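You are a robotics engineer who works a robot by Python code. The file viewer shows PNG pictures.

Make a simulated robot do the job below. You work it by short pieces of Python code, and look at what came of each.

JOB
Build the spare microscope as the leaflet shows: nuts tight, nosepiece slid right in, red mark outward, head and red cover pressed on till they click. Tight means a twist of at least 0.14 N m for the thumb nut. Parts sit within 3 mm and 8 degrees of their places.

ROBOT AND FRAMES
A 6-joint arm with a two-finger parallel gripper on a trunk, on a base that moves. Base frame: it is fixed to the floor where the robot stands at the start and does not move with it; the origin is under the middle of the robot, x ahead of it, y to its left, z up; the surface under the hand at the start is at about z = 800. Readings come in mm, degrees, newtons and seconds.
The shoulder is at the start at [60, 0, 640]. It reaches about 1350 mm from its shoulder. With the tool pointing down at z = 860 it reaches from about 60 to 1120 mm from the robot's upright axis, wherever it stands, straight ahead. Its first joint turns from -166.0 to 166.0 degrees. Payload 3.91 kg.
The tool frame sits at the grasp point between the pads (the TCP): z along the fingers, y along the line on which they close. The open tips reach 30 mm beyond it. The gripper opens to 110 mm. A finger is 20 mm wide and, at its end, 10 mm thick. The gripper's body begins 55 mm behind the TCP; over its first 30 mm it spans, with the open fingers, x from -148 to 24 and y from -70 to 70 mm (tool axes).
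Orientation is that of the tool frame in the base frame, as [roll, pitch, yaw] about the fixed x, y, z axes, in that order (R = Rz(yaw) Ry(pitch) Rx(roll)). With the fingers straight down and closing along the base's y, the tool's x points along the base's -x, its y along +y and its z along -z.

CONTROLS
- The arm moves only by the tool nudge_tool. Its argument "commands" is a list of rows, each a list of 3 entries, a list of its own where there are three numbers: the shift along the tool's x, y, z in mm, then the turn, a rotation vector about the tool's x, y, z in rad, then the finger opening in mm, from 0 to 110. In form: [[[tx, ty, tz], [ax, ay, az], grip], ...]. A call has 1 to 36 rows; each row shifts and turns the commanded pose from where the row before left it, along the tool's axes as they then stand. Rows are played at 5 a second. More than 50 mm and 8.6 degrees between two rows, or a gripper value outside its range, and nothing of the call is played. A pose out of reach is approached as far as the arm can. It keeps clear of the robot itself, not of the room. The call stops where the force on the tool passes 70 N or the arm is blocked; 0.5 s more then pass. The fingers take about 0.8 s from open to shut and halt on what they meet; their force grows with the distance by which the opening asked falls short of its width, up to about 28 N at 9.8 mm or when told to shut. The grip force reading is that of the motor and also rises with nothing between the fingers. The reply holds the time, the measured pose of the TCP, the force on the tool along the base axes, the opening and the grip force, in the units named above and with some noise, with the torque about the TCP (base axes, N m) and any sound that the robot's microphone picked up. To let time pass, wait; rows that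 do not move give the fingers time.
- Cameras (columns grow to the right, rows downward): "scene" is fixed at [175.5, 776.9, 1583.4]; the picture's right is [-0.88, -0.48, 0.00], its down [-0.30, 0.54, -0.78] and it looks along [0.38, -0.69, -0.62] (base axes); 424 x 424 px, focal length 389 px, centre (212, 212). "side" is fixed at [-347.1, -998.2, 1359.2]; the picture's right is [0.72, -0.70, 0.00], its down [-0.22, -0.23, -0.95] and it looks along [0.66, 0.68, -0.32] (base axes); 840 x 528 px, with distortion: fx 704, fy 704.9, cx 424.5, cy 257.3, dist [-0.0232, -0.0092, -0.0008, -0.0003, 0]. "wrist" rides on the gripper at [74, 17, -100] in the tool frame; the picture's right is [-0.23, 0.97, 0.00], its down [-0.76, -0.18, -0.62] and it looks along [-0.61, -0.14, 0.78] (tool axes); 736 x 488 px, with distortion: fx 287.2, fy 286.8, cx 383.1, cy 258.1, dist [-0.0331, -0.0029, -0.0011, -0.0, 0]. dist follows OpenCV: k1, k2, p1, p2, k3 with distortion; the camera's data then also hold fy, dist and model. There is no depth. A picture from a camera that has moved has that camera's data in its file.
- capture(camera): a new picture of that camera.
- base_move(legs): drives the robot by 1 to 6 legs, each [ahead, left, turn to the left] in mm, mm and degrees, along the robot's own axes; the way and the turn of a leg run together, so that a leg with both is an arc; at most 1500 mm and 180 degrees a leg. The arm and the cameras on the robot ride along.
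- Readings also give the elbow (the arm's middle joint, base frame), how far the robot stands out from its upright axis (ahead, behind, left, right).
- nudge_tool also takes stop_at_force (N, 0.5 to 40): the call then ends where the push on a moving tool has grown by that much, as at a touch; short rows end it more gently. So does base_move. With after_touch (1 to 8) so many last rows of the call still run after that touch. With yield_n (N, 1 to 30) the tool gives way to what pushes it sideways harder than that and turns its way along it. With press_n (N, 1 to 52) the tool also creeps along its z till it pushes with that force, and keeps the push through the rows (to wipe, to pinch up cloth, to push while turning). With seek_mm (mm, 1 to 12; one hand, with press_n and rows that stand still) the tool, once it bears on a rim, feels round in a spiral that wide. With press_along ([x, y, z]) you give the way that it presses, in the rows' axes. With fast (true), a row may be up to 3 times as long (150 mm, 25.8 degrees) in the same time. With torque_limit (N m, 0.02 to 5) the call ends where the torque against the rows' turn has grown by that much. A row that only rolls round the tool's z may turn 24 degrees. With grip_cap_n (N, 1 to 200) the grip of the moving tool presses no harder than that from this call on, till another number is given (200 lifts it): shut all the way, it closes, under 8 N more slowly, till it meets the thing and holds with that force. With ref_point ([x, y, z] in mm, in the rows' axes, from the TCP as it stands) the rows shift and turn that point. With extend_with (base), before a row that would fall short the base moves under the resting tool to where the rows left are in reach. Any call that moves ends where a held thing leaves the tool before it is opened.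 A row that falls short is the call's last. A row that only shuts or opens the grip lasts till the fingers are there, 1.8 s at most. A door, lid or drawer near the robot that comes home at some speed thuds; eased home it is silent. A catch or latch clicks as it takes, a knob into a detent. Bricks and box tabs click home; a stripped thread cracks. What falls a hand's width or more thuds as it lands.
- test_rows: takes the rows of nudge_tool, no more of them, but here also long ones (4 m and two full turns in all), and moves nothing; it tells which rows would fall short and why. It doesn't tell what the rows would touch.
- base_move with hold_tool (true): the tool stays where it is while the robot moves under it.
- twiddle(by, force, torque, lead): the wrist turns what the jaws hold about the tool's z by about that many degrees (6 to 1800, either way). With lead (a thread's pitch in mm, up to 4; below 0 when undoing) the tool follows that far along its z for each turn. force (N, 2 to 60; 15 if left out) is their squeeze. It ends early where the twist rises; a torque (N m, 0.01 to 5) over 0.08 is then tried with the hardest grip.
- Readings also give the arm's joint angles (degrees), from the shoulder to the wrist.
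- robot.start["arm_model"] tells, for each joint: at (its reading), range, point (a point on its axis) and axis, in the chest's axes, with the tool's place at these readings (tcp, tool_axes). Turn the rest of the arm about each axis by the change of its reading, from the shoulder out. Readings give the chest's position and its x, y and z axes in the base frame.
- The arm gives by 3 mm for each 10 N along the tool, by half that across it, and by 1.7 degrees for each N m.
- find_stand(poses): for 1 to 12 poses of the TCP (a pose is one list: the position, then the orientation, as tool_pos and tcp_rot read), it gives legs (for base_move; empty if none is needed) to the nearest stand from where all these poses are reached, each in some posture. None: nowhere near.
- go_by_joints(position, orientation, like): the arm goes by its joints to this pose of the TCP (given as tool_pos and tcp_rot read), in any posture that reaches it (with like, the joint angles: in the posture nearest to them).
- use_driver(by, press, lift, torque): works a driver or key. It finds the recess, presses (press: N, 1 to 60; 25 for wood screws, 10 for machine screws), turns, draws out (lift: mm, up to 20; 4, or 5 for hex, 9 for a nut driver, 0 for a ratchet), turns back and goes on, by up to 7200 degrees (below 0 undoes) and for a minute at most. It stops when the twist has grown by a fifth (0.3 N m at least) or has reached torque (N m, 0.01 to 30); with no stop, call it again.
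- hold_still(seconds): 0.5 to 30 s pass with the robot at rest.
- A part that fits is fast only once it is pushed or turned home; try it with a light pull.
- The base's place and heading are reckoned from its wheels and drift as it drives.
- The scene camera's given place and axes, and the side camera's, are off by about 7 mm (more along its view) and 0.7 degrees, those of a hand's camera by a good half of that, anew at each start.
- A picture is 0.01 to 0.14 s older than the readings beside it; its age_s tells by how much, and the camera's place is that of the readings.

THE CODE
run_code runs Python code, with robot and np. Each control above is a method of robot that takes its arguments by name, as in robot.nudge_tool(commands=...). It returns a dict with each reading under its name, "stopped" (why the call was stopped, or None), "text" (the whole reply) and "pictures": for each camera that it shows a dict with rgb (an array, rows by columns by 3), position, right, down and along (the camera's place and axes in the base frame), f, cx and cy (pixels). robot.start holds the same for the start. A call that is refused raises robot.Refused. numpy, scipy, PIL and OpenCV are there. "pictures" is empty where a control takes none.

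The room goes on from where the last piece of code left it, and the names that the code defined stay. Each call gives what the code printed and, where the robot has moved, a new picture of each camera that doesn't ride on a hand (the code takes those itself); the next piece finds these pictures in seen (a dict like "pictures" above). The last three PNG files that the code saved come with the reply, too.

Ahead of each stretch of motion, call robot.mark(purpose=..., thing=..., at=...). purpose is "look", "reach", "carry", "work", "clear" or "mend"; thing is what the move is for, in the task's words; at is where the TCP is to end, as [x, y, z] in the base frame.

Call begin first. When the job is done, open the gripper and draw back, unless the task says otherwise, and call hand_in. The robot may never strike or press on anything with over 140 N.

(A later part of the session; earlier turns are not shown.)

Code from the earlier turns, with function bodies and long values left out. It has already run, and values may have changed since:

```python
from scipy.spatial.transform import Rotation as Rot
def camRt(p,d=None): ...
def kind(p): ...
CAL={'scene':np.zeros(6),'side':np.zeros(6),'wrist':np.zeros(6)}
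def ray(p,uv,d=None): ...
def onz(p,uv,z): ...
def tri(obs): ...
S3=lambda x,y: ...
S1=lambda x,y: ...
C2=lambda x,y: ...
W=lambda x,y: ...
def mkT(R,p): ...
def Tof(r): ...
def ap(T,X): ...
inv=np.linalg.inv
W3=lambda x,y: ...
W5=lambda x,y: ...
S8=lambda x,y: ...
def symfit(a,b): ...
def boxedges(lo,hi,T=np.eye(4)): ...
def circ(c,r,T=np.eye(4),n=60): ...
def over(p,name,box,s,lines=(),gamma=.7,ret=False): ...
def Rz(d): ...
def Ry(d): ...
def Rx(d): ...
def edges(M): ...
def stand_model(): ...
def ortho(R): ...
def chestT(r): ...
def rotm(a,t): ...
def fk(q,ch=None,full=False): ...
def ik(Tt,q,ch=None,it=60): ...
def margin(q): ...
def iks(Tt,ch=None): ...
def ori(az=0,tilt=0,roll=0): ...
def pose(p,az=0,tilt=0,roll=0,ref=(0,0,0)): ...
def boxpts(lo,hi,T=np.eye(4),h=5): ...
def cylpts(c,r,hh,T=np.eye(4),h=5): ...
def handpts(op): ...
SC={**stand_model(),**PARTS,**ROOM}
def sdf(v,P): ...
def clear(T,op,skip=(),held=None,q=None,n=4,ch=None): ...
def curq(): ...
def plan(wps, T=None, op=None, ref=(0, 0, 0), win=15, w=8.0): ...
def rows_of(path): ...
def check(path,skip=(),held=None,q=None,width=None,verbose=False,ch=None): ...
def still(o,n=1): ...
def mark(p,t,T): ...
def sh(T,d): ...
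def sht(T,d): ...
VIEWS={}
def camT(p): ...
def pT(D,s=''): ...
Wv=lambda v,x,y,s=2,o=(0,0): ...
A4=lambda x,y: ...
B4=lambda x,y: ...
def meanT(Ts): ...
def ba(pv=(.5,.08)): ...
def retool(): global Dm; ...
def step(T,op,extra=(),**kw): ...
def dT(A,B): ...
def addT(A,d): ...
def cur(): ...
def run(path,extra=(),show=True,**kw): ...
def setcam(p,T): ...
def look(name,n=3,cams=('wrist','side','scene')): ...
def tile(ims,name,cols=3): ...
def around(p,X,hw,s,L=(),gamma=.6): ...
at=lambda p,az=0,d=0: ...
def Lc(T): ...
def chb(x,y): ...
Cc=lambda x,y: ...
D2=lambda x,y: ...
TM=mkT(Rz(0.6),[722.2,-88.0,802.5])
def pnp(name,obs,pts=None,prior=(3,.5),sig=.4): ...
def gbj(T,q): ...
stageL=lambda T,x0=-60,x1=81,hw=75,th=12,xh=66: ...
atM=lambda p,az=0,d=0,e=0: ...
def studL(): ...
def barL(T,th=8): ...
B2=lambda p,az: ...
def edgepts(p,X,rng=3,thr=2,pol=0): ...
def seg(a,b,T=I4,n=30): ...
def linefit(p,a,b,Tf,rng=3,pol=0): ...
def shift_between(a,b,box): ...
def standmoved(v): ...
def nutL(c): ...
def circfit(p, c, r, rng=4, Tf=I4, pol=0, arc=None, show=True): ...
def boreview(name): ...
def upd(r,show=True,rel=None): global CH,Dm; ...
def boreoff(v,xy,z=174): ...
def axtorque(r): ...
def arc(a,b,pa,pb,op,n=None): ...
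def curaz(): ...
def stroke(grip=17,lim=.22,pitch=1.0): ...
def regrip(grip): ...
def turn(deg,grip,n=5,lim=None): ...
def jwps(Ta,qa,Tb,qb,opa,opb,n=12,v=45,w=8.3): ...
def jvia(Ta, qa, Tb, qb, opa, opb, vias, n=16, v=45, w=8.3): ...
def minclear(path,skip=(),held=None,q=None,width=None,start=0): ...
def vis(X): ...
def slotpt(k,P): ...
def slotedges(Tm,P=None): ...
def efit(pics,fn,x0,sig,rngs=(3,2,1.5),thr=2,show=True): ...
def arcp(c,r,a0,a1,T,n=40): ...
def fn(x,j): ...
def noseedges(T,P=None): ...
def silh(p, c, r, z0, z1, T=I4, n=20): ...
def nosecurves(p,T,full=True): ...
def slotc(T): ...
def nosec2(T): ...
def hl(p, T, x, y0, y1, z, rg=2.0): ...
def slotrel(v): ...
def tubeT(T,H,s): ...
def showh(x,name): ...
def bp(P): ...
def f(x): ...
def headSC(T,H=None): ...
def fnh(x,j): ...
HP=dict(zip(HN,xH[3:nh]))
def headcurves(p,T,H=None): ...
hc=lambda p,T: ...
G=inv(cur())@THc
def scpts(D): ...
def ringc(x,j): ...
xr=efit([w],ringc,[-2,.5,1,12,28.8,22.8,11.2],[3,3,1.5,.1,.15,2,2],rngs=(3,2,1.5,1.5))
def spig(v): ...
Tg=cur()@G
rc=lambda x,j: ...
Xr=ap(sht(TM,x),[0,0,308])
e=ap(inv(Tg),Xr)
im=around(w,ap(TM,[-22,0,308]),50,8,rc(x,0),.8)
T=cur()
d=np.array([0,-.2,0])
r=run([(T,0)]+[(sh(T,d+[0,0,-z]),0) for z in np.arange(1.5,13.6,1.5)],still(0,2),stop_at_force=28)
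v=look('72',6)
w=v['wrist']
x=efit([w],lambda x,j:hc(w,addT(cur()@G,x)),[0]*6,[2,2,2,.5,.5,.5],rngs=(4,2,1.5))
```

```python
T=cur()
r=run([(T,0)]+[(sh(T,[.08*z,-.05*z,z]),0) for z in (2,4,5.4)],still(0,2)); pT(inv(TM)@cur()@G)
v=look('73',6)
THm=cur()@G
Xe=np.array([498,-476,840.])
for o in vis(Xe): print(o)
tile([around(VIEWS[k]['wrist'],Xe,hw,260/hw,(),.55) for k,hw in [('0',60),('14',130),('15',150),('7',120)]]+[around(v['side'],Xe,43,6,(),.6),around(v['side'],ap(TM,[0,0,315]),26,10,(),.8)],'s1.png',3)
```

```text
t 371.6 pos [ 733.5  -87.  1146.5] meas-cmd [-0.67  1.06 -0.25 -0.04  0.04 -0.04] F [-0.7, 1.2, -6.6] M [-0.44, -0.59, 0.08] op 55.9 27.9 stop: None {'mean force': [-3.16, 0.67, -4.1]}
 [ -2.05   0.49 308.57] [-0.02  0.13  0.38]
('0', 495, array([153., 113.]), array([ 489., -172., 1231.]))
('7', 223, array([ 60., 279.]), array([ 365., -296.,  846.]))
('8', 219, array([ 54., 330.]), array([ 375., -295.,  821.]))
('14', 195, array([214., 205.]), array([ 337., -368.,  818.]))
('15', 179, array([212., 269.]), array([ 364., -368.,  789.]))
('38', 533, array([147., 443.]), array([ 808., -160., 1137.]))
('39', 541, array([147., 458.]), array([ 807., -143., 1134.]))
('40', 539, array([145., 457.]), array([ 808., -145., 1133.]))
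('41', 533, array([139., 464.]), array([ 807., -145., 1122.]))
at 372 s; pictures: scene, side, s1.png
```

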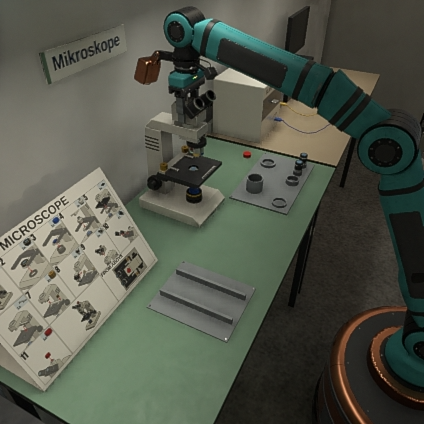

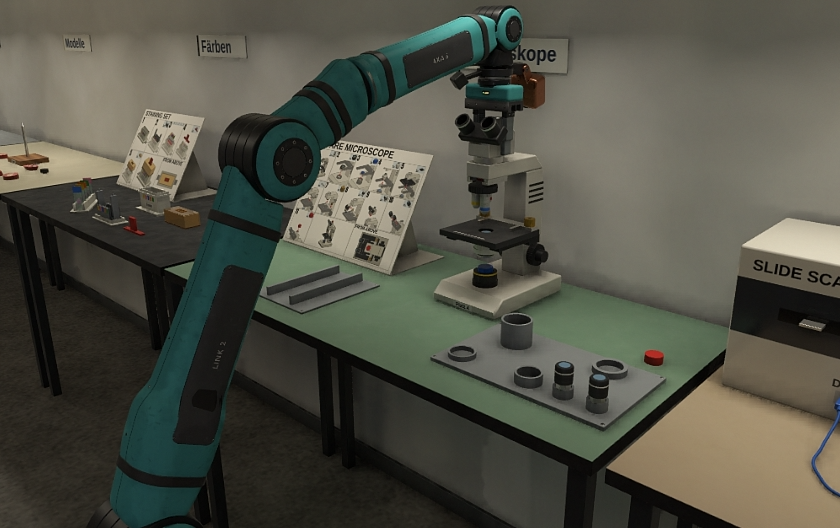

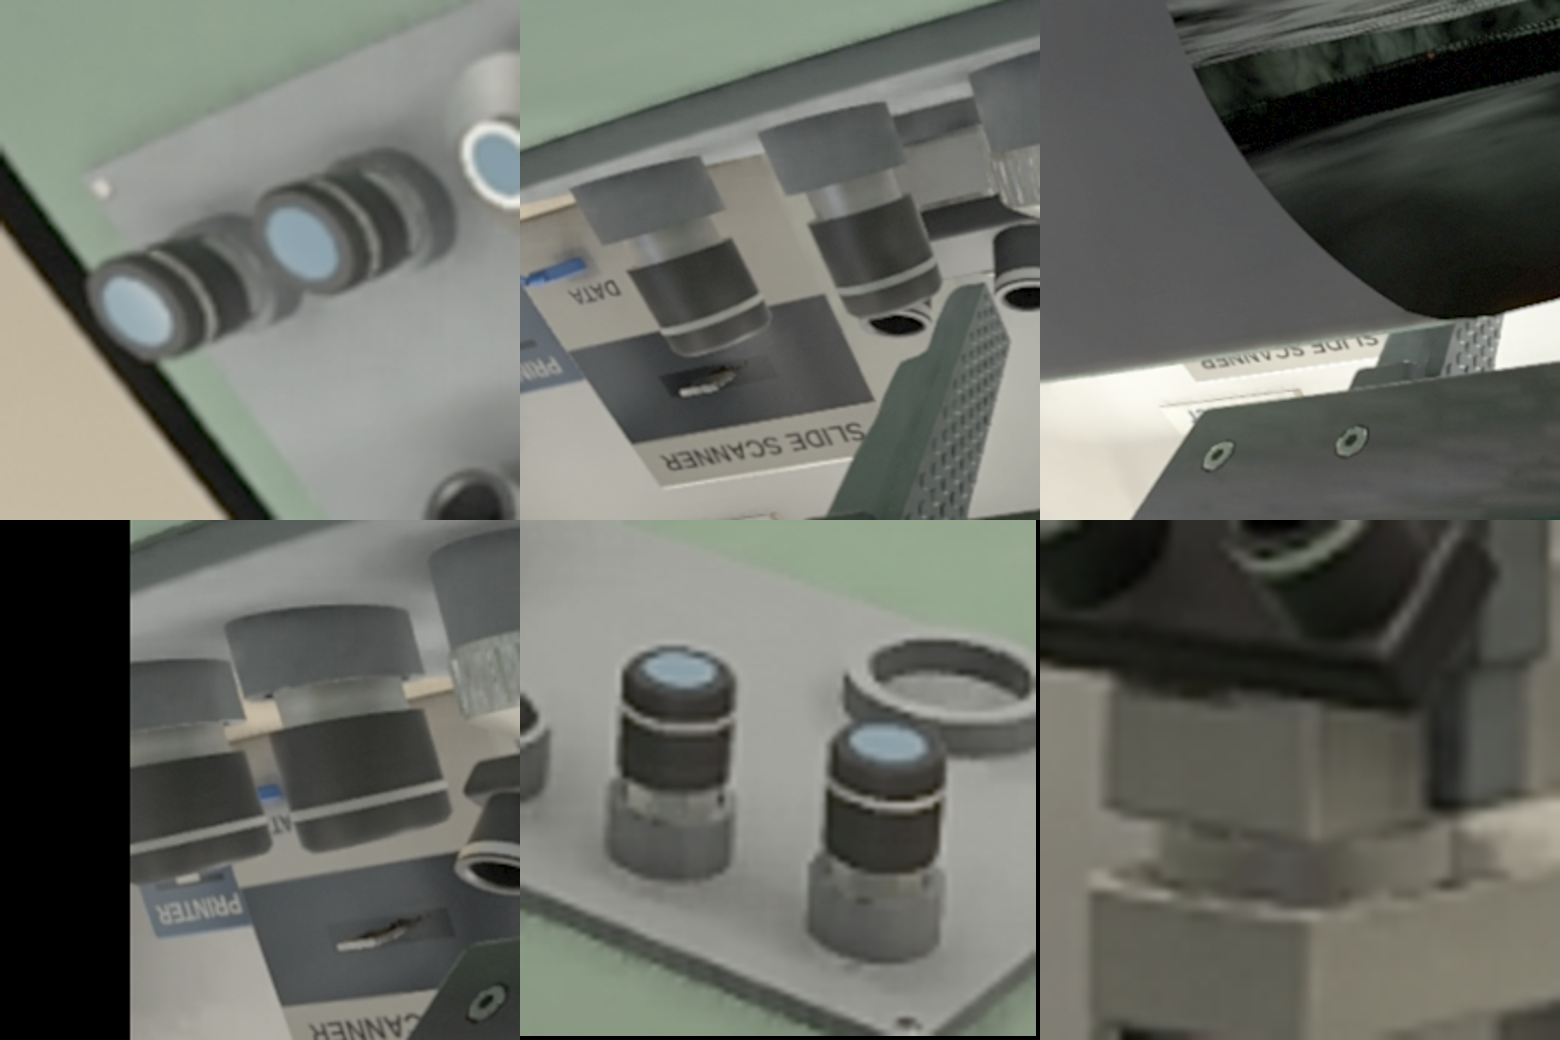

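```python
r=step(sh(cur(),[-.3,0,1.5]),0,still(0,2)); pT(inv(TM)@cur()@G); THm=meanT([THm,cur()@G,VIEWS['72']['T']@G])
ep=[VIEWS['14']['wrist'],VIEWS['7']['wrist'],VIEWS['0']['wrist'],VIEWS['73']['side']]
def fne(x,j):
    p=ep[j]; L=[]; rb,rr,zs,zt,rg=x[4:9]; o=x[9+3*j:12+3*j]
    for k in (0,1):
        if k==1 and j==1: continue
        T=mkT(np.eye(3),np.r_[x[2*k:2*k+2],0]+o); t=ap(inv(T),camRt(p,CAL[kind(p)])[1]); a=np.degrees(np.arctan2(t[1],t[0]))
        if j in(0,1): L+=silh(p,[0,0],rb,824.5,828,T,6)
        if j!=2: L+=silh(p,[0,0],rr,832,845,T,14)+[arcp([0,0,zs],rr,a-55,a+55,T,20)]
        if j>=2: L+=[circ([0,0,zt],rg,T,40)]
    return L
xE=efit(ep,fne,[496.7,-446.2,500.1,-505.8,11.5,14,829.5,859.7,9.5]+[0]*12,[2]*4+[1,1,2,2,1]+[.8]*12,rngs=(4,3,2,1.5))
tile([around(p,Xe,hw,400/hw,fne(xE,j),.55) for j,(p,hw) in enumerate(zip(ep,(110,100,45,40)))],'s1.png',2)
```

```text
t 372.3 pos [ 733.4  -87.  1146.1] meas-cmd [-0.35  1.06 -1.77 -0.04  0.06 -0.04] F [-1.0, -0.8, -6.5] M [-0.17, 0.51, 0.02] op 55.9 28.1 stop: None {'mean force': [-1.96, -0.75, -7.19]}
 [ -2.15   0.53 308.2 ] [-0.02  0.15  0.38]
fit [ 497.34 -445.95  500.2  -505.94   11.59   14.32  830.97  859.4     9.2    -0.18   -0.22    0.12    0.48   -0.08   -0.15   -0.09    0.04   -0.12
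   -0.09    0.27    0.34] 
 sd [0.49 0.45 0.47 0.5  0.06 0.05 0.44 0.46 0.08 0.54 0.47 0.45 0.52 0.57 0.44 0.48 0.58 0.66 0.66 0.6  0.53] n 430 med px 0.10
at 372 s; pictures: scene, side, s1.png
```

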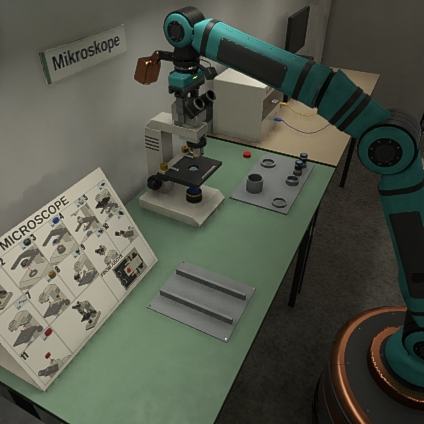

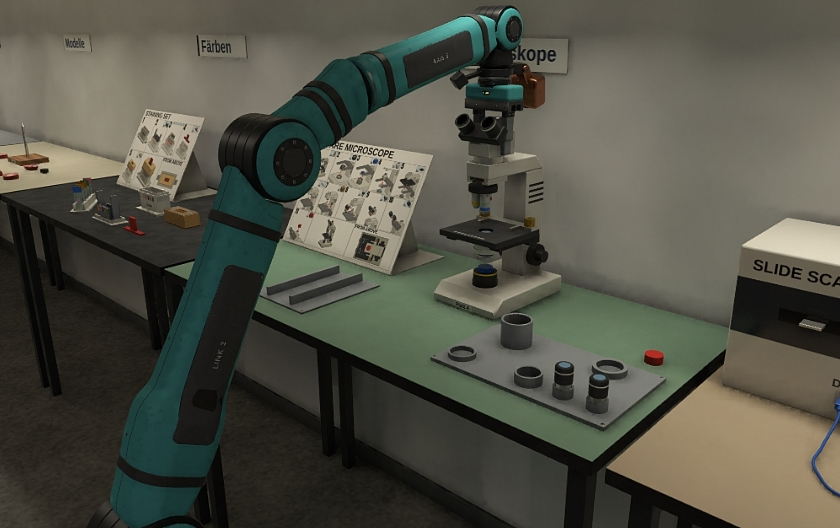

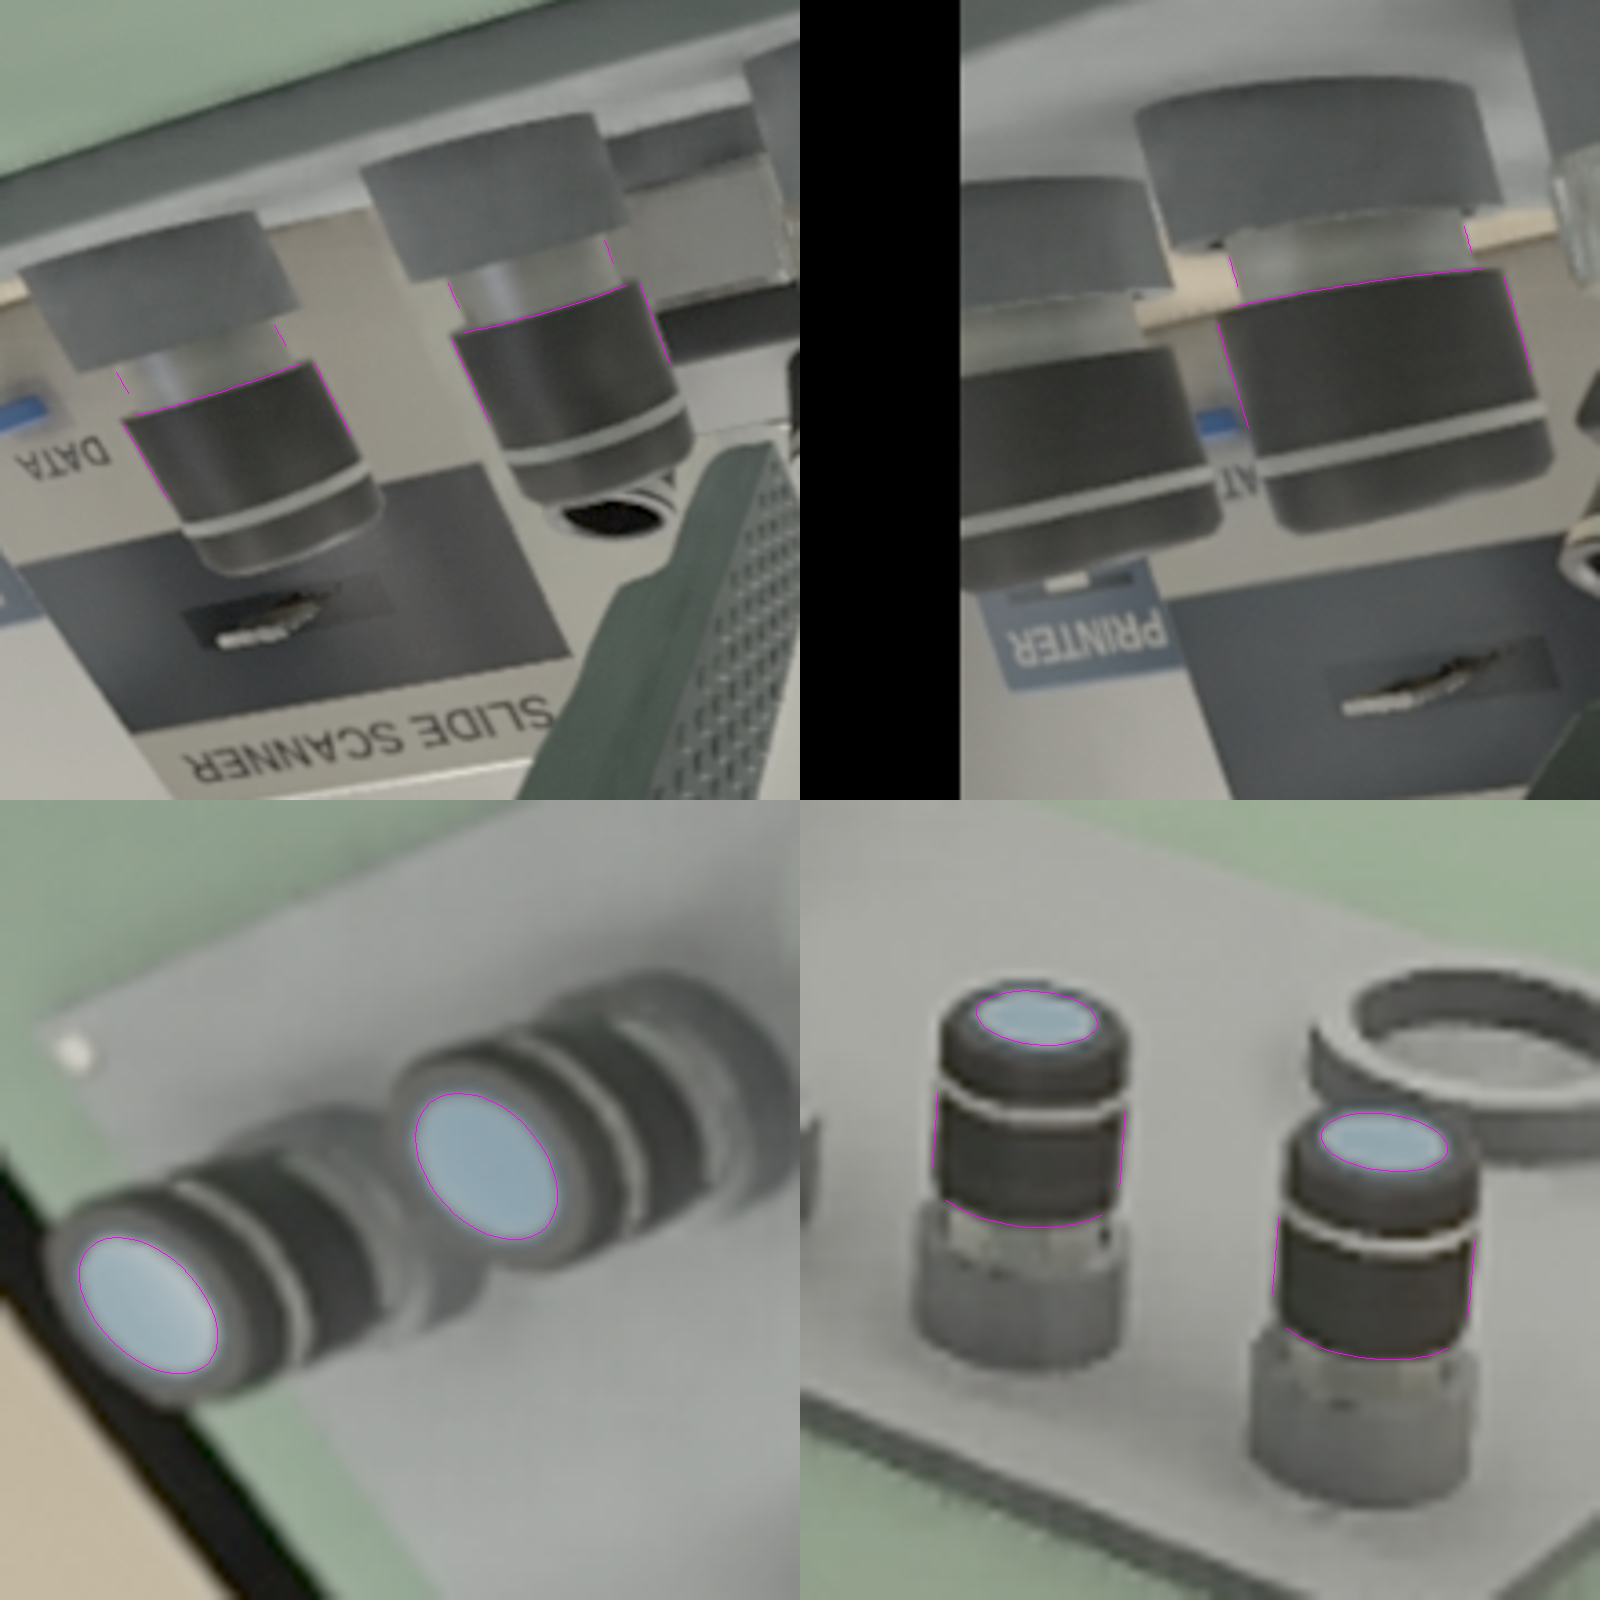

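```python
def headSC(T,H=None):
    H=H or HP; Tt=T@mkT(Ry(-45),[H['mx'],0,H['mz']])
    return {'head':('b',np.array([-30,-28,0]),np.array([52,28,55]),T),'head2':('b',np.array([-18,-50,-43]),np.array([18,50,-25]),Tt),
            'tubeL':('c',np.array([0,32,-26]),15.7,26,Tt),'tubeR':('c',np.array([0,-32,-26]),15.7,26,Tt),'head3':('c',np.array([H['px'],0,55]),12.3,17.8,T)}
SC.update(headSC(THm))
E1=np.array([497.3-2.5,-446.0,831.]); E2=np.array([500.2-2.5,-505.9,831.])
Te=pose(E1+[0,0,34],2.7,0,0); tip=[0,0,30]
P0=ap(cur(),tip)
A=pose(P0+[4,0,42],1,4,0,tip); B=pose(P0+[2,0,84],1,15,0,tip); C=pose(P0+[-40,-115,80],1,15,0,tip)
pA=plan([(A,76,22),(B,76,26),(C,70,45),(sh(Te,[10,25,130]),48,46),(sh(Te,[0,0,70]),44,32),(sh(Te,[0,0,36]),44,22)],op=74,ref=tip)
check(pA,verbose=True); m=minclear(pA[:-3]); print(m)
```

```text
0 [ 733.  -87. 1146.] [ -2.  22.   0.  54.  -0. 104.   1.] [(4.9, 'fL', 'head2'), (4.9, 'fR', 'head2')]
1 [ 734.  -87. 1154.] [ -2.  22.   0.  53.  -0. 104.   1.] [(4.9, 'fR', 'head2'), (5.0, 'fL', 'head2')]
2 [ 735.  -87. 1173.] [ -2.  22.   0.  51.  -0. 105.   1.] [(6.3, 'fL', 'head2'), (6.3, 'fR', 'head2')]
3 [ 734.  -87. 1195.] [ -2.  21.   0.  49.  -0. 103.   1.] [(8.1, 'fL', 'head2'), (8.2, 'fR', 'head2')]
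4 [ 729.  -88. 1217.] [-2. 19.  0. 50. -0. 99.  1.] [(20.3, 'fL', 'head2'), (20.3, 'fR', 'head2')]
5 [ 720. -109. 1228.] [ 0. 17.  0. 53.  0. 95. -1.] [(19.1, 'fL', 'head3'), (22.4, 'fL', 'head2')]
6 [ 705. -149. 1227.] [ 3. 15.  0. 55.  1. 94. -4.] [(13.3, 'fL', 'tubeR'), (18.9, 'fL', 'head2')]
7 [ 690. -189. 1224.] [ 7. 14.  0. 58.  2. 94. -7.] [(11.8, 'fL', 'tubeR'), (20.6, 'fL', 'head2')]
8 [ 670. -221. 1206.] [  9.  12.   0.  62.   3.  92. -10.] [(40.3, 'fL', 'tubeR'), (41.4, 'fL', 'head2')]
9 [ 648. -247. 1178.] [ 12.  10.   0.  68.   3.  91. -13.] [(67.7, 'fL', 'tubeR'), (68.3, 'fL', 'head2')]
10 [ 626. -274. 1150.] [ 14.   8.   0.  73.   3.  89. -16.] []
11 [ 604. -300. 1122.] [ 17.   6.   0.  78.   3.  88. -19.] []
12 [ 582. -327. 1094.] [ 20.   5.   0.  82.   2.  87. -22.] []
13 [ 560. -354. 1066.] [ 22.   5.   0.  86.   2.  85. -25.] []
14 [ 538. -380. 1038.] [ 25.   4.   0.  89.   1.  84. -28.] []
15 [ 517. -407. 1010.] [ 28.   4.   0.  92.   1.  83. -30.] []
16 [ 503. -426.  982.] [ 30.   4.   0.  95.   0.  81. -33.] []
17 [ 498. -438.  954.] [ 31.   4.   0.  97.   0.  78. -34.] []
18 [ 495. -445.  928.] [ 32.   5.   0. 100.   0.  75. -34.] [(39.4, 'fR', 'eye1'), (39.7, 'fL', 'eye1')]
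19 [ 495. -446.  909.] [ 32.   5.   0. 101.   0.  73. -34.] [(20.3, 'fR', 'eye1'), (20.4, 'fL', 'eye1')]
20 [ 495. -446.  901.] [ 32.   5.   0. 102.   0.  73. -34.] [(13.4, 'fR', 'eye1'), (13.6, 'fL', 'eye1')]
rows 20 ikerr 0.0001 jointmargin 10 maxdq 6 qend [ 32.   5.   0. 102.   0.  73. -34.] [(4.9, 0, 'fL', 'head2'), (4.9, 0, 'fR', 'head2'), (8.7, 0, 'fR', 'head'), (9.3, 0, 'fL', 'head'), (9.9, 0, 'fR', 'hring'), (11.3, 0, 'fL', 'hring')]
(4.9, 'fL', 'head2', 0)
at 372 s; pictures: none, as the robot has not moved
```

```python
mark('clear','head',B); r=run([(cur(),0)],still(74,1))
v=look('74',4); w=v['wrist']; x=efit([w],lambda x,j:hc(w,addT(THm,x)),[0]*6,[2,2,2,.5,.5,.5],rngs=(6,3,2,1.5)); THm2=addT(THm,x); pT(inv(TM)@THm2)
C=pose(P0+[-22,-115,86],1,15,0,tip)
pA=plan([(A,76,22),(B,76,26),(C,70,45),(sh(Te,[10,25,130]),48,46),(sh(Te,[0,0,70]),44,32),(sh(Te,[0,0,36]),44,22)],op=74,ref=tip)
m=minclear(pA[:-3],start=4); print(m)
if m[0]>14:
    mark('reach','first eyepiece',Te); r=run(pA)
    v=look('75',6); w=v['wrist']
    def eyec(p,T,top=True):
        t=ap(inv(T),camRt(p,CAL[kind(p)])[1]); a=np.degrees(np.arctan2(t[1],t[0]))
        return [circ([0,0,28.4],9.1,T,50),arcp([0,0,0],14.3,a-60,a+60,T,30)]
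    tile([around(w,E1,70,5.7,eyec(w,mkT(np.eye(3),E1))+eyec(w,mkT(np.eye(3),E2)),.6),around(v['side'],ap(TM,[0,0,310]),66,6,(),.8)],'s1.png',2)
```

```text
t 372.9 pos [ 733.9  -87.  1147.2] meas-cmd [ 0.45  1.07  0.45  0.06  0.04 -0.06] F [-0.3, 0.6, -0.9] M [-0.02, 0.03, -0.02] op 73.8 0.0 stop: None {'mean force': [-0.6, -0.44, -2.99]}
fit [ 0.31  0.23 -1.01 -0.04  0.2  -0.02] 
 sd [0.18 0.09 0.13 0.09 0.16 0.03] n 167 med px 0.11
 [ -1.79   0.71 306.94] [-0.06  0.33  0.36]
(18.7, 'fL', 'head3', 5)
t 377.4 pos [ 495.1 -446.1  902.4] meas-cmd [-0.1   1.33  1.45 -0.2   0.29 -0.4 ] F [-0.6, 0.9, 0.1] M [-0.03, 0.0, -0.01] op 44.0 0.0 stop: None {}
at 377 s; pictures: scene, side, s1.png
```

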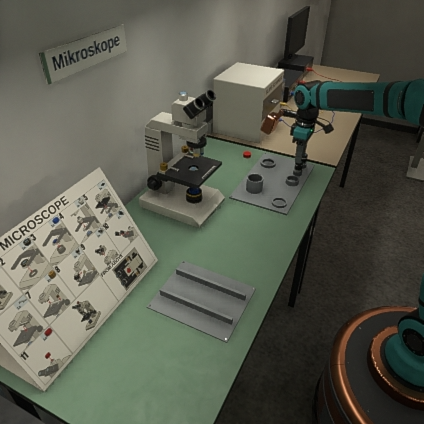

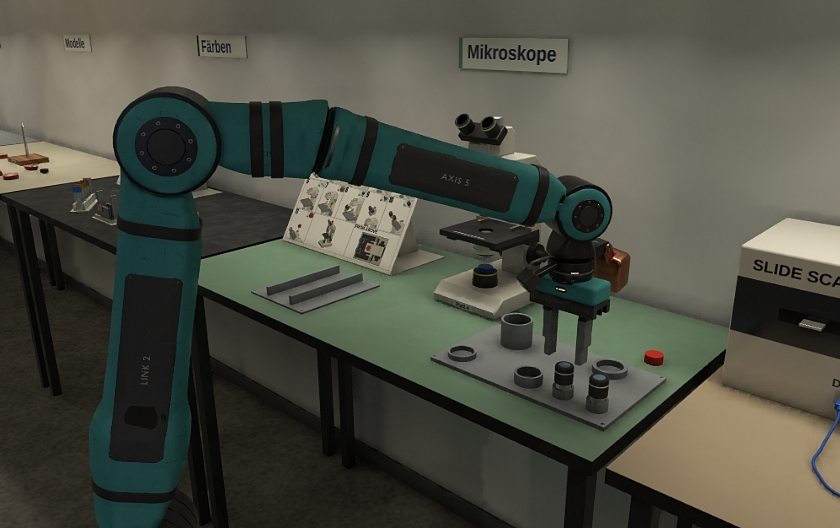

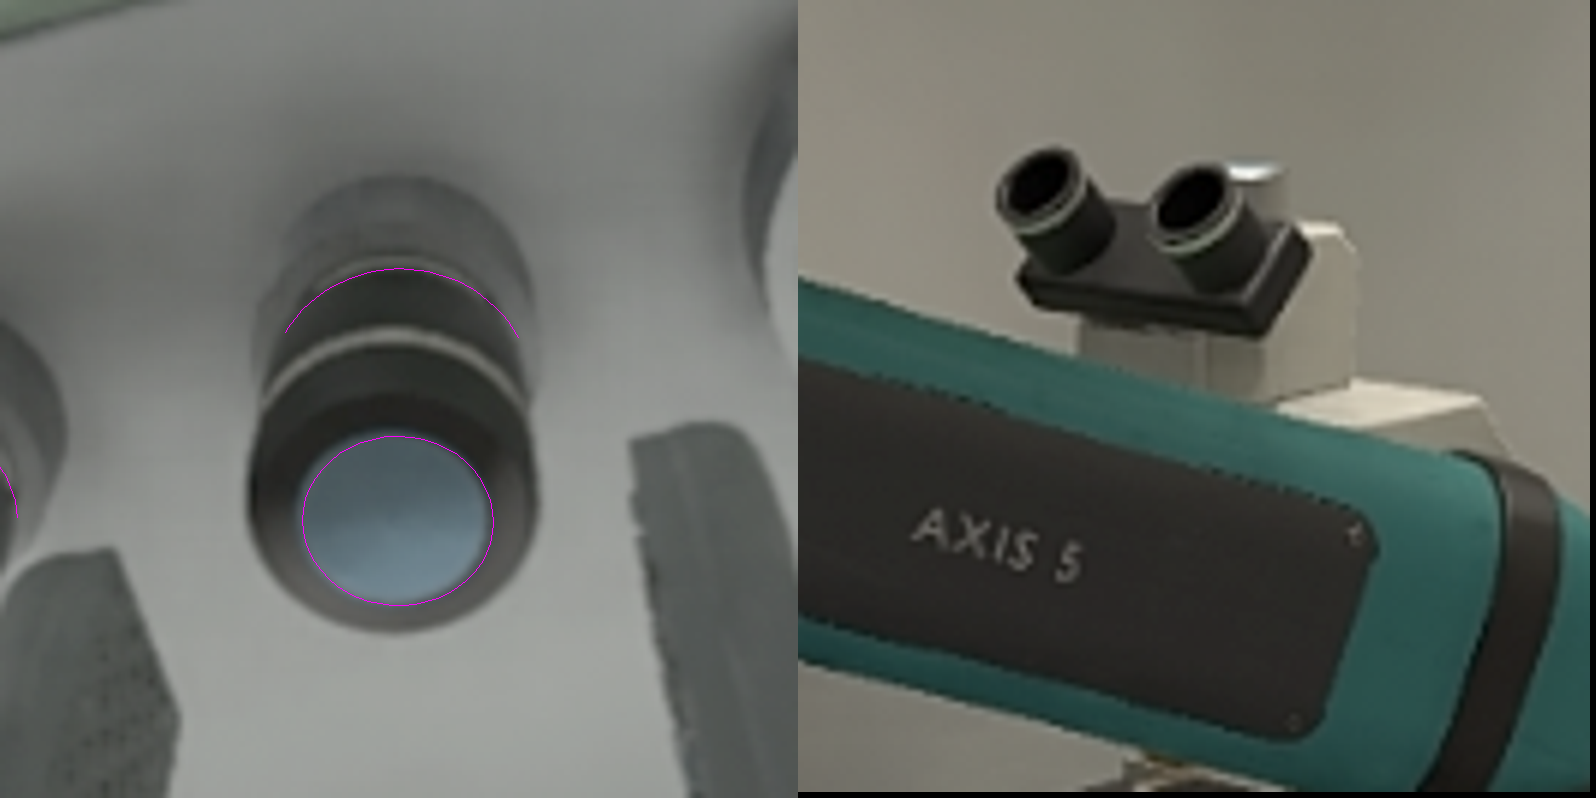

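```python
Tt_=lambda p:mkT(np.eye(3),p)
x=efit([w],lambda x,j:eyec(w,Tt_(E1+x)),[0,0,0],[3,3,1]); E1c=E1+x
Te=pose(E1c+[0,.3,33.8],2.7,0,0)
p=plan([(Te,40,13)],win=10); check(p)
r=run(p); v=look('76',4); w=v['wrist']; x=efit([w],lambda x,j:eyec(w,Tt_(E1c+x)),[0,0,0],[3,3,1],rngs=(5,3,1.5)); E1c=E1c+x; e=ap(inv(cur()),E1c); print(e)
if np.hypot(*e[:2])<3:
    dy=e[1]+.3
    r=step(sht(cur(),[0,dy*.7 if abs(dy)>.4 else 0,0]),0,still(0,1))
    v=look('77',6); w=v['wrist']; x=efit([w],lambda x,j:eyec(w,Tt_(E1c+x)),[0,0,0],[3,3,1],rngs=(5,3,1.5)); E1c=E1c+x
    G=inv(cur())@mkT(Rz(2.7),E1c); pT(G)
tile([around(w,E1c,80,5,eyec(w,Tt_(E1c)),.6),around(v['side'],E1c,40,10,(),.8)],'s1.png',2)
```

```text
fit [-0.12 -0.62 -0.6 ] 
 sd [0.22 0.08 0.46] n 79 med px 0.19
rows 4 ikerr 0.0000 jointmargin 42 maxdq 1 qend [ 32.   6.   0. 105.  -0.  69. -34.] [(4.9, 4, 'fL', 'eye1'), (5.1, 4, 'fR', 'eye1'), (12.2, 4, 'fL', 'eye1H'), (12.3, 4, 'fR', 'eye1H'), (12.6, 4, 'fR', 'eye2'), (14.3, 4, 'fL', 'condH')]
t 378.6 pos [ 494.1 -446.6  863.8] meas-cmd [-0.96  0.94  0.77 -0.08  0.14 -0.14] F [0.4, 0.5, -1.0] M [0.03, 0.01, -0.01] op 40.7 0.1 stop: None {}
fit [ 0.43 -0.03  0.19] 
 sd [0.19 0.07 0.29] n 78 med px 0.12
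[-0.92 -0.17 33.25]
t 379.3 pos [ 493.5 -447.   863.6] meas-cmd [-1.93  0.24  0.41  0.03  0.18 -0.18] F [-0.3, -0.1, 0.7] M [0.0, -0.03, 0.02] op 27.9 27.4 stop: None {'mean force': [0.25, 0.06, 0.37]}
fit [-0.31 -0.59  0.21] 
 sd [0.2  0.07 0.29] n 77 med px 0.11
 [-1.25 -0.38 32.79] [ 179.85   -0.09 -179.83]
at 379 s; pictures: scene, side, s1.png
```

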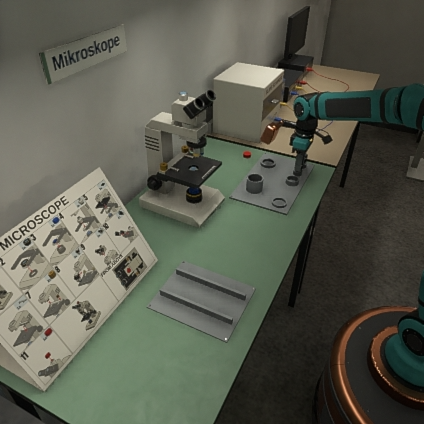

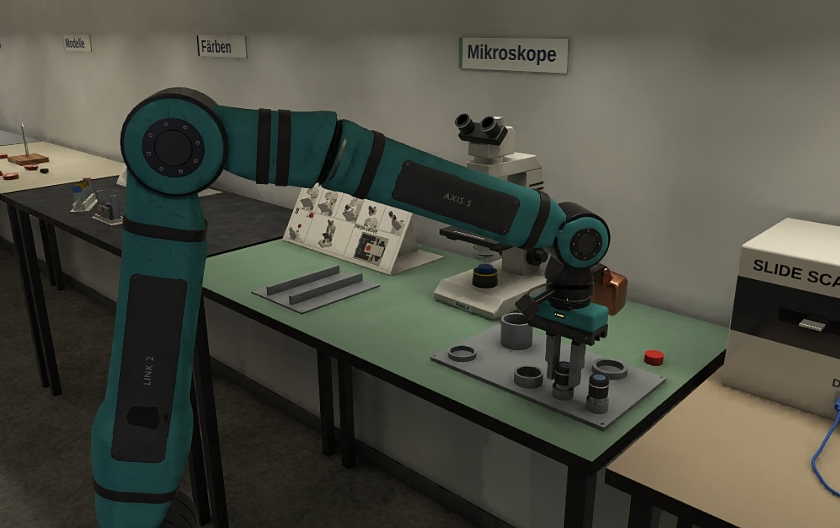

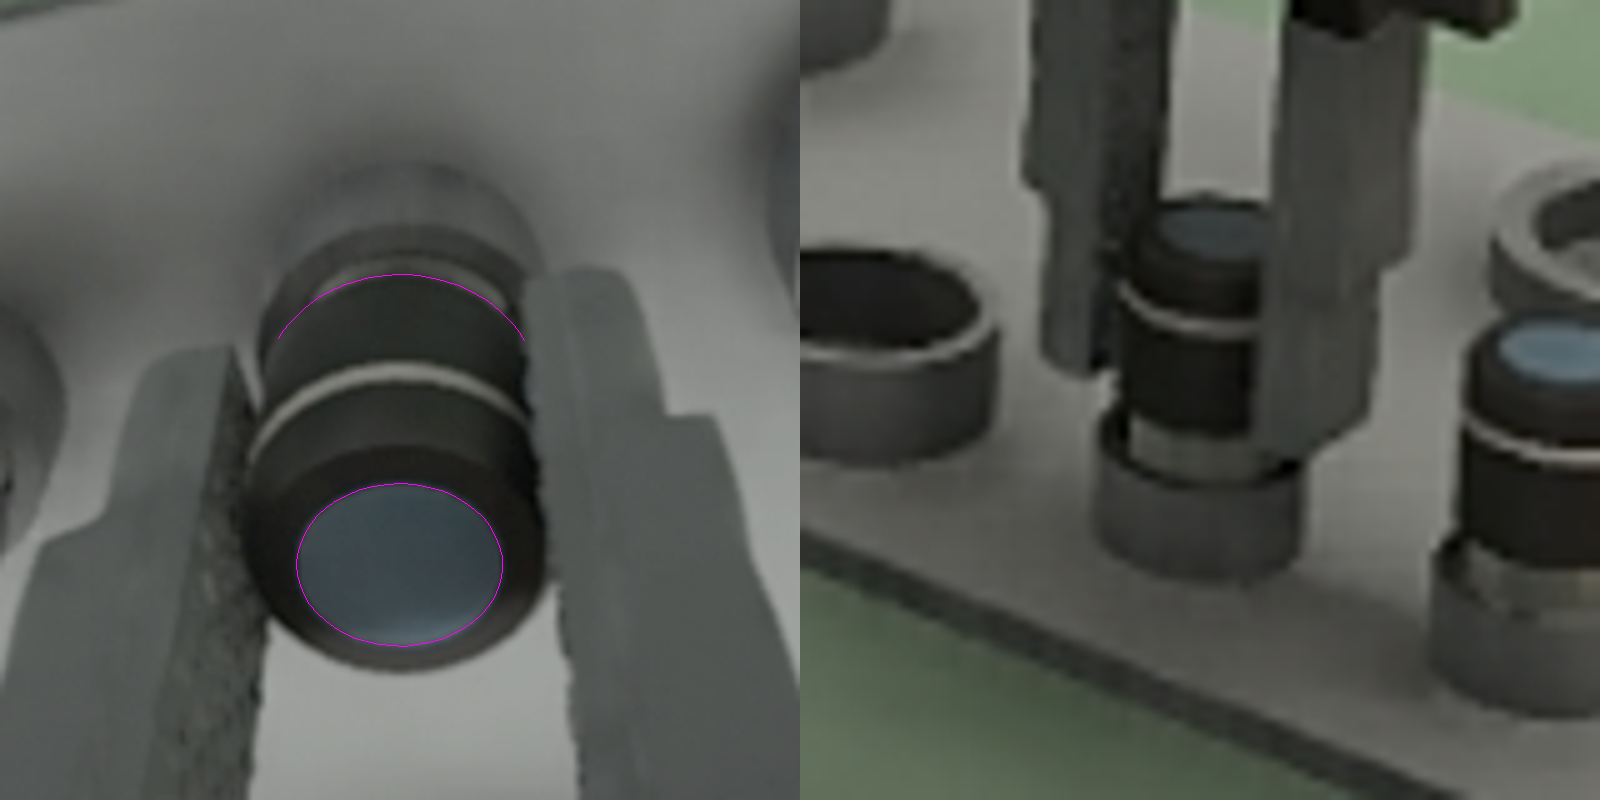

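```python
SC.pop('eye1',None)
THm=TM@mkT(Rz(.37),[-1,.5,307.3]); SC.update(headSC(THm))
heldE=np.vstack([cylpts([0,0,-23.5],11.6,23.5,G),cylpts([0,0,0],14.4,28.4,G)])
atT=lambda TH_,s,z,o=(0,0):tubeT(TH_,HP,s)@Tt_([o[0],o[1],z])@inv(G)
T0=cur(); T1=atT(THm,1,34)
p=plan([(sh(T0,[0,0,6]),0,5),(sh(T0,[0,0,48]),0,22),(sh(atT(THm,1,60),[-18,-12,-22]),0,46),(T1,0,18)],op=0,win=15,ref=G[:3,3])
check(p,held=heldE,width=28,skip=('eye1H',)); m=minclear(p[:-2],held=heldE,width=28,start=5); print(m)
if m[0]>14:
    mark('carry','first eyepiece',atT(THm,1,0)); r=run(p); v=look('78',6); w=v['wrist']; pT(inv(tubeT(THm,HP,1))@cur()@G)
    over(w,'s1.png',np.array([130,30,530,330]),4,headcurves(w,THm)+eyec(w,cur()@G)+[circ([0,0,-23.5],11.6,cur()@G)],.6)
    around(v['side'],ap(cur()@G,[0,0,-20]),40,12,(),.7).save('s2.png')
```

```text
rows 18 ikerr 0.0000 jointmargin 42 maxdq 5 qend [-6. -4.  0. 84. -4. 55.  5.] [(-0.2, 0, 'held', 'tray'), (5.3, 0, 'held', 'table'), (10.5, 18, 'held', 'tubeL'), (17.5, 0, 'fR', 'eye2'), (19.7, 0, 'fL', 'condH'), (21.6, 0, 'fR', 'eye2H')]
(24.3, 'held', 'tubeL', 16)
t 384.4 pos [ 627.7  -56.7 1227.7] meas-cmd [ 0.54  0.38  0.31 -0.1   0.14 -0.34] F [-0.6, -0.2, 0.5] M [0.03, 0.03, 0.02] op 27.9 28.0 stop: None {}
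 [ 0.    0.06 34.28] [-0.15 -0.03 -0.04]
at 384 s; pictures: scene, side, s1.png, s2.png
```

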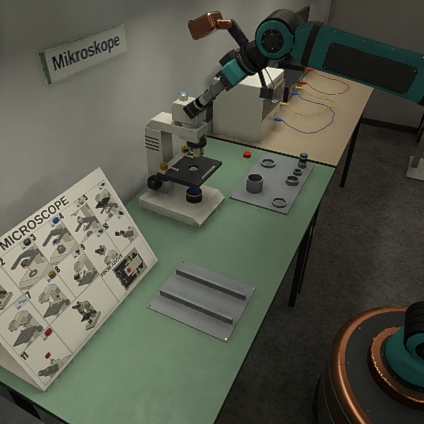

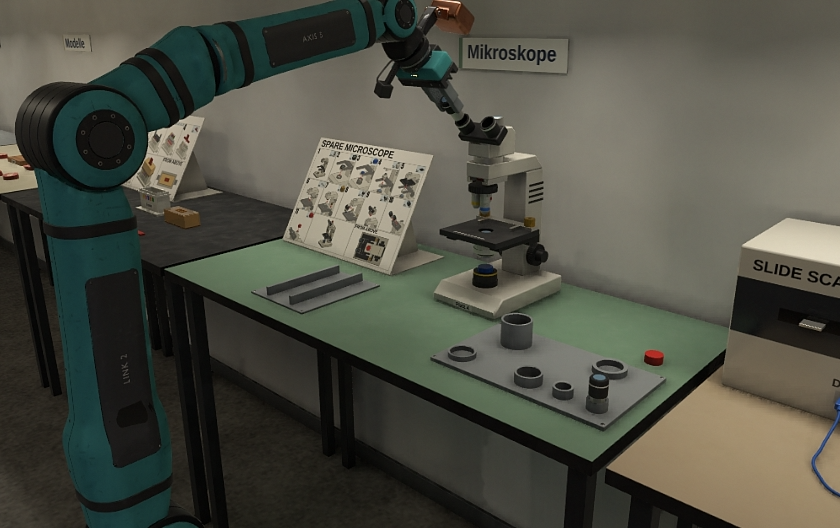

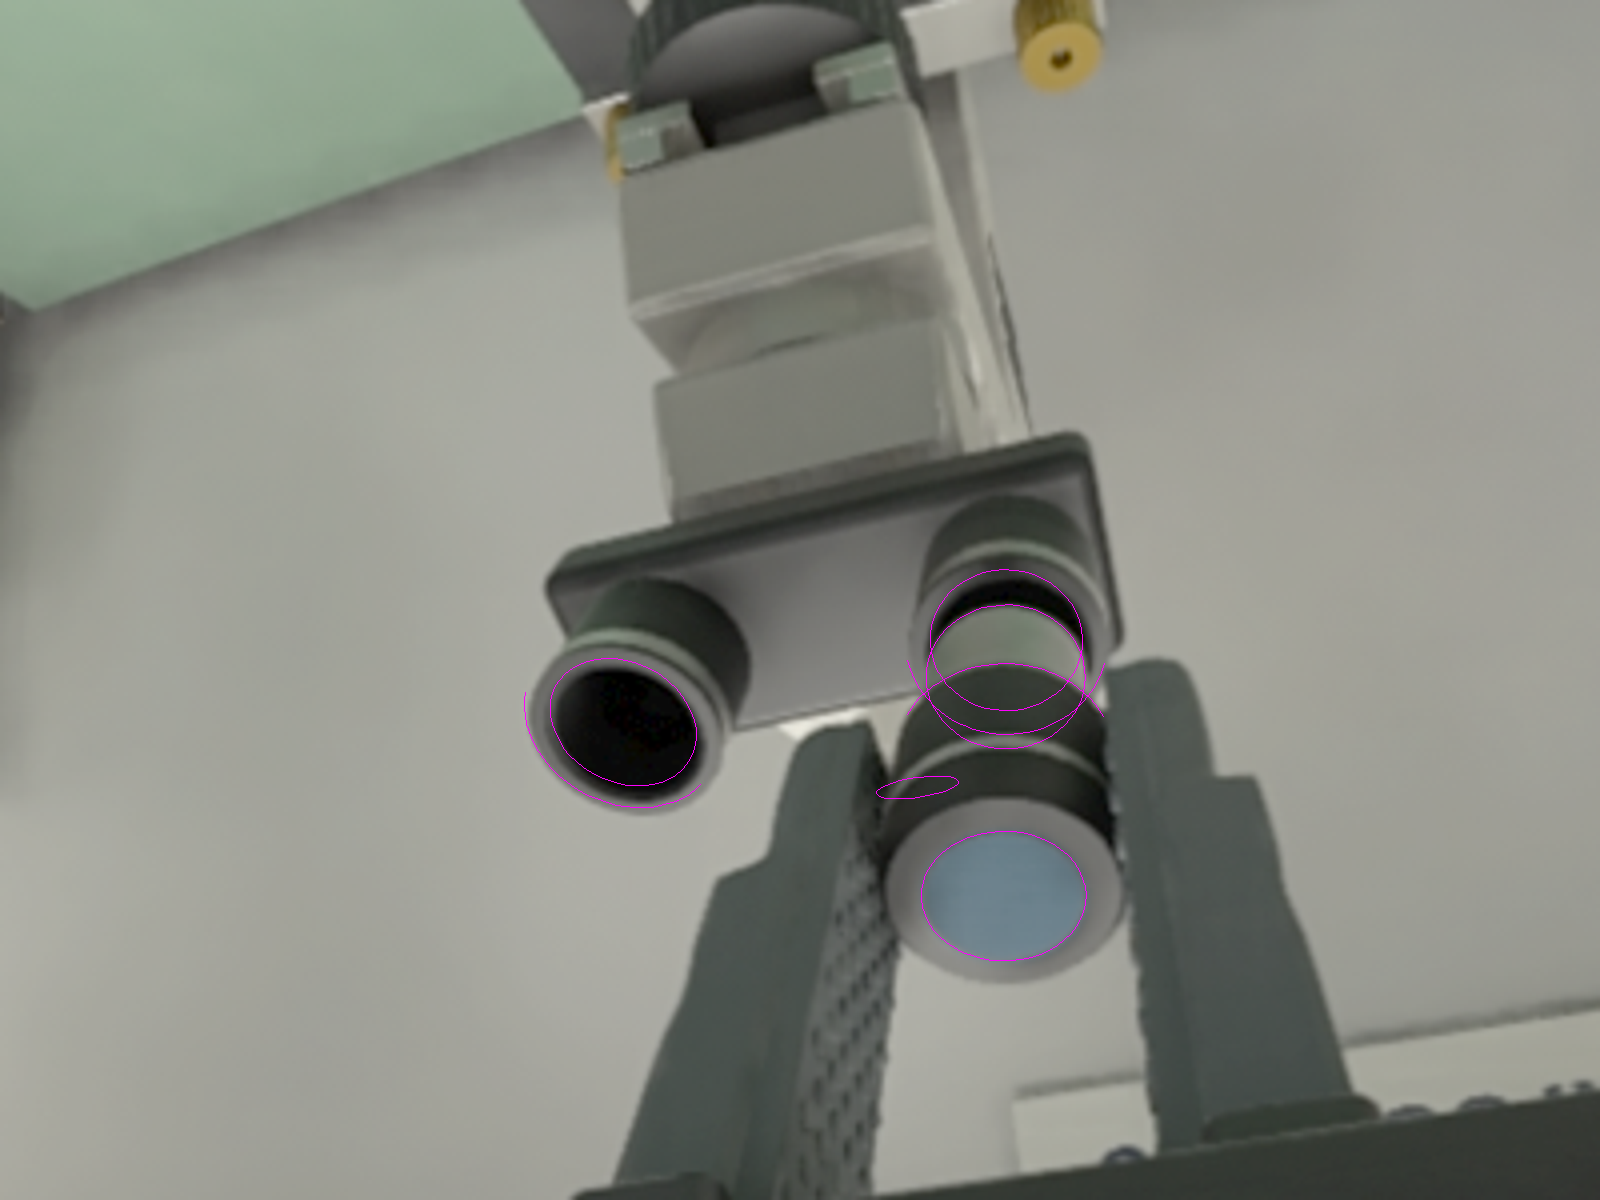

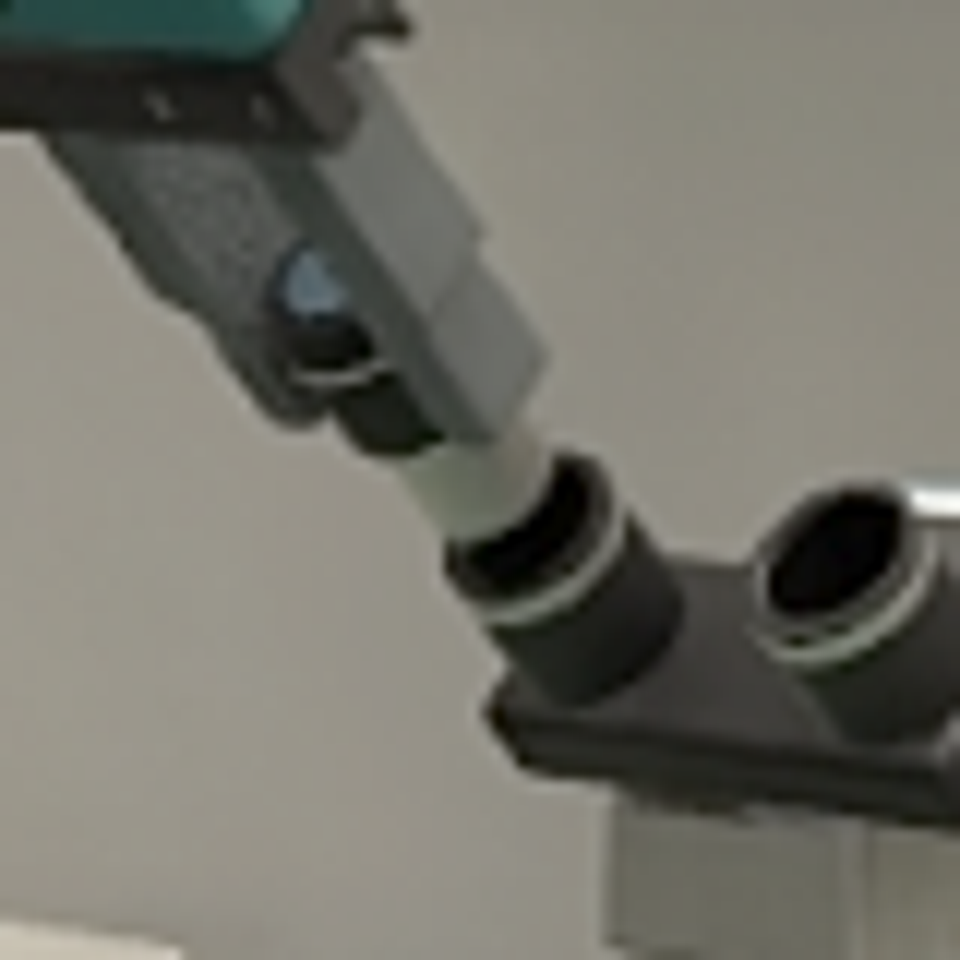

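```python
def tubec(p,T,part=(),skip=(),span=62):
    L=[]
    for s in(1,-1):
        if s in skip: continue
        Tt=tubeT(T,HP,s); t=ap(inv(Tt),camRt(p,CAL[kind(p)])[1]); a=np.degrees(np.arctan2(t[1],t[0]))
        if s in part: L+=[arcp([0,0,-HP['c']],HP['ri'],a-span,a+span,Tt,50)]
        else: L+=[circ([0,0,-HP['c']],HP['ri'],Tt,50),arcp([0,0,-.3],HP['ro'],a+100,a+260,Tt,30)]
    return L
x=efit([w],lambda x,j:tubec(w,addT(THm,x),(1,)),[1,0,1,0,0,0],[2,2,2,.2,.2,.3],rngs=(3,2,1.5)); THv=addT(THm,x)
def eyec2(p,T):
    t=ap(inv(T),camRt(p,CAL[kind(p)])[1]); a=np.degrees(np.arctan2(t[1],t[0])); return eyec(p,T)+[arcp([0,0,-23.5],11.6,a-50,a+50,T,30)]
xg=efit([w],lambda x,j:eyec2(w,cur()@G@mkT(Rot.from_rotvec(np.radians(np.r_[x[3:],0])).as_matrix(),x[:3])),[0]*5,[.5,.5,.3,.5,.5])
pT(inv(tubeT(THv,HP,1))@cur()@G)
T1=atT(THv,1,26.0); r=run(plan([(T1,0,5)],op=0,win=6,ref=G[:3,3]))
v=look('79',6); w=v['wrist']
x=efit([w],lambda x,j:tubec(w,addT(THv,x),(1,),span=50),[0]*6,[1,1,1,.1,.1,.1],rngs=(3,2,1.5)); THv=addT(THv,x); pT(inv(tubeT(THv,HP,1))@cur()@G)
tile([around(w,ap(cur()@G,[0,0,-20]),40,10,tubec(w,THv,(1,)),.6),around(v['side'],ap(cur()@G,[0,0,-20]),25,16,(),.7)],'s1.png',2)
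```

```text
fit [-0.49  0.86  1.58 -0.05  0.    0.02] 
 sd [0.46 0.38 0.23 0.13 0.19 0.25] n 111 med px 0.11
fit [ 0.32 -0.04 -0.3   0.24  0.13] 
 sd [0.13 0.07 0.23 0.17 0.16] n 108 med px 0.19
 [-0.76 -0.88 32.85] [-0.13 -0.03 -0.09]
t 385.2 pos [ 632.8  -56.3 1222.4] meas-cmd [ 0.15 -0.26 -0.93 -0.12  0.11 -0.5 ] F [0.1, -0.1, -0.4] M [-0.01, 0.0, 0.01] op 27.9 28.3 stop: None {}
fit [ 0.7  -0.91  0.36  0.21  0.04 -0.07] 
 sd [0.32 0.2  0.15 0.08 0.1  0.1 ] n 122 med px 0.20
 [-1.86  0.6  25.73] [-0.23 -0.06  0.1 ]
at 385 s; pictures: scene, side, s1.png
```

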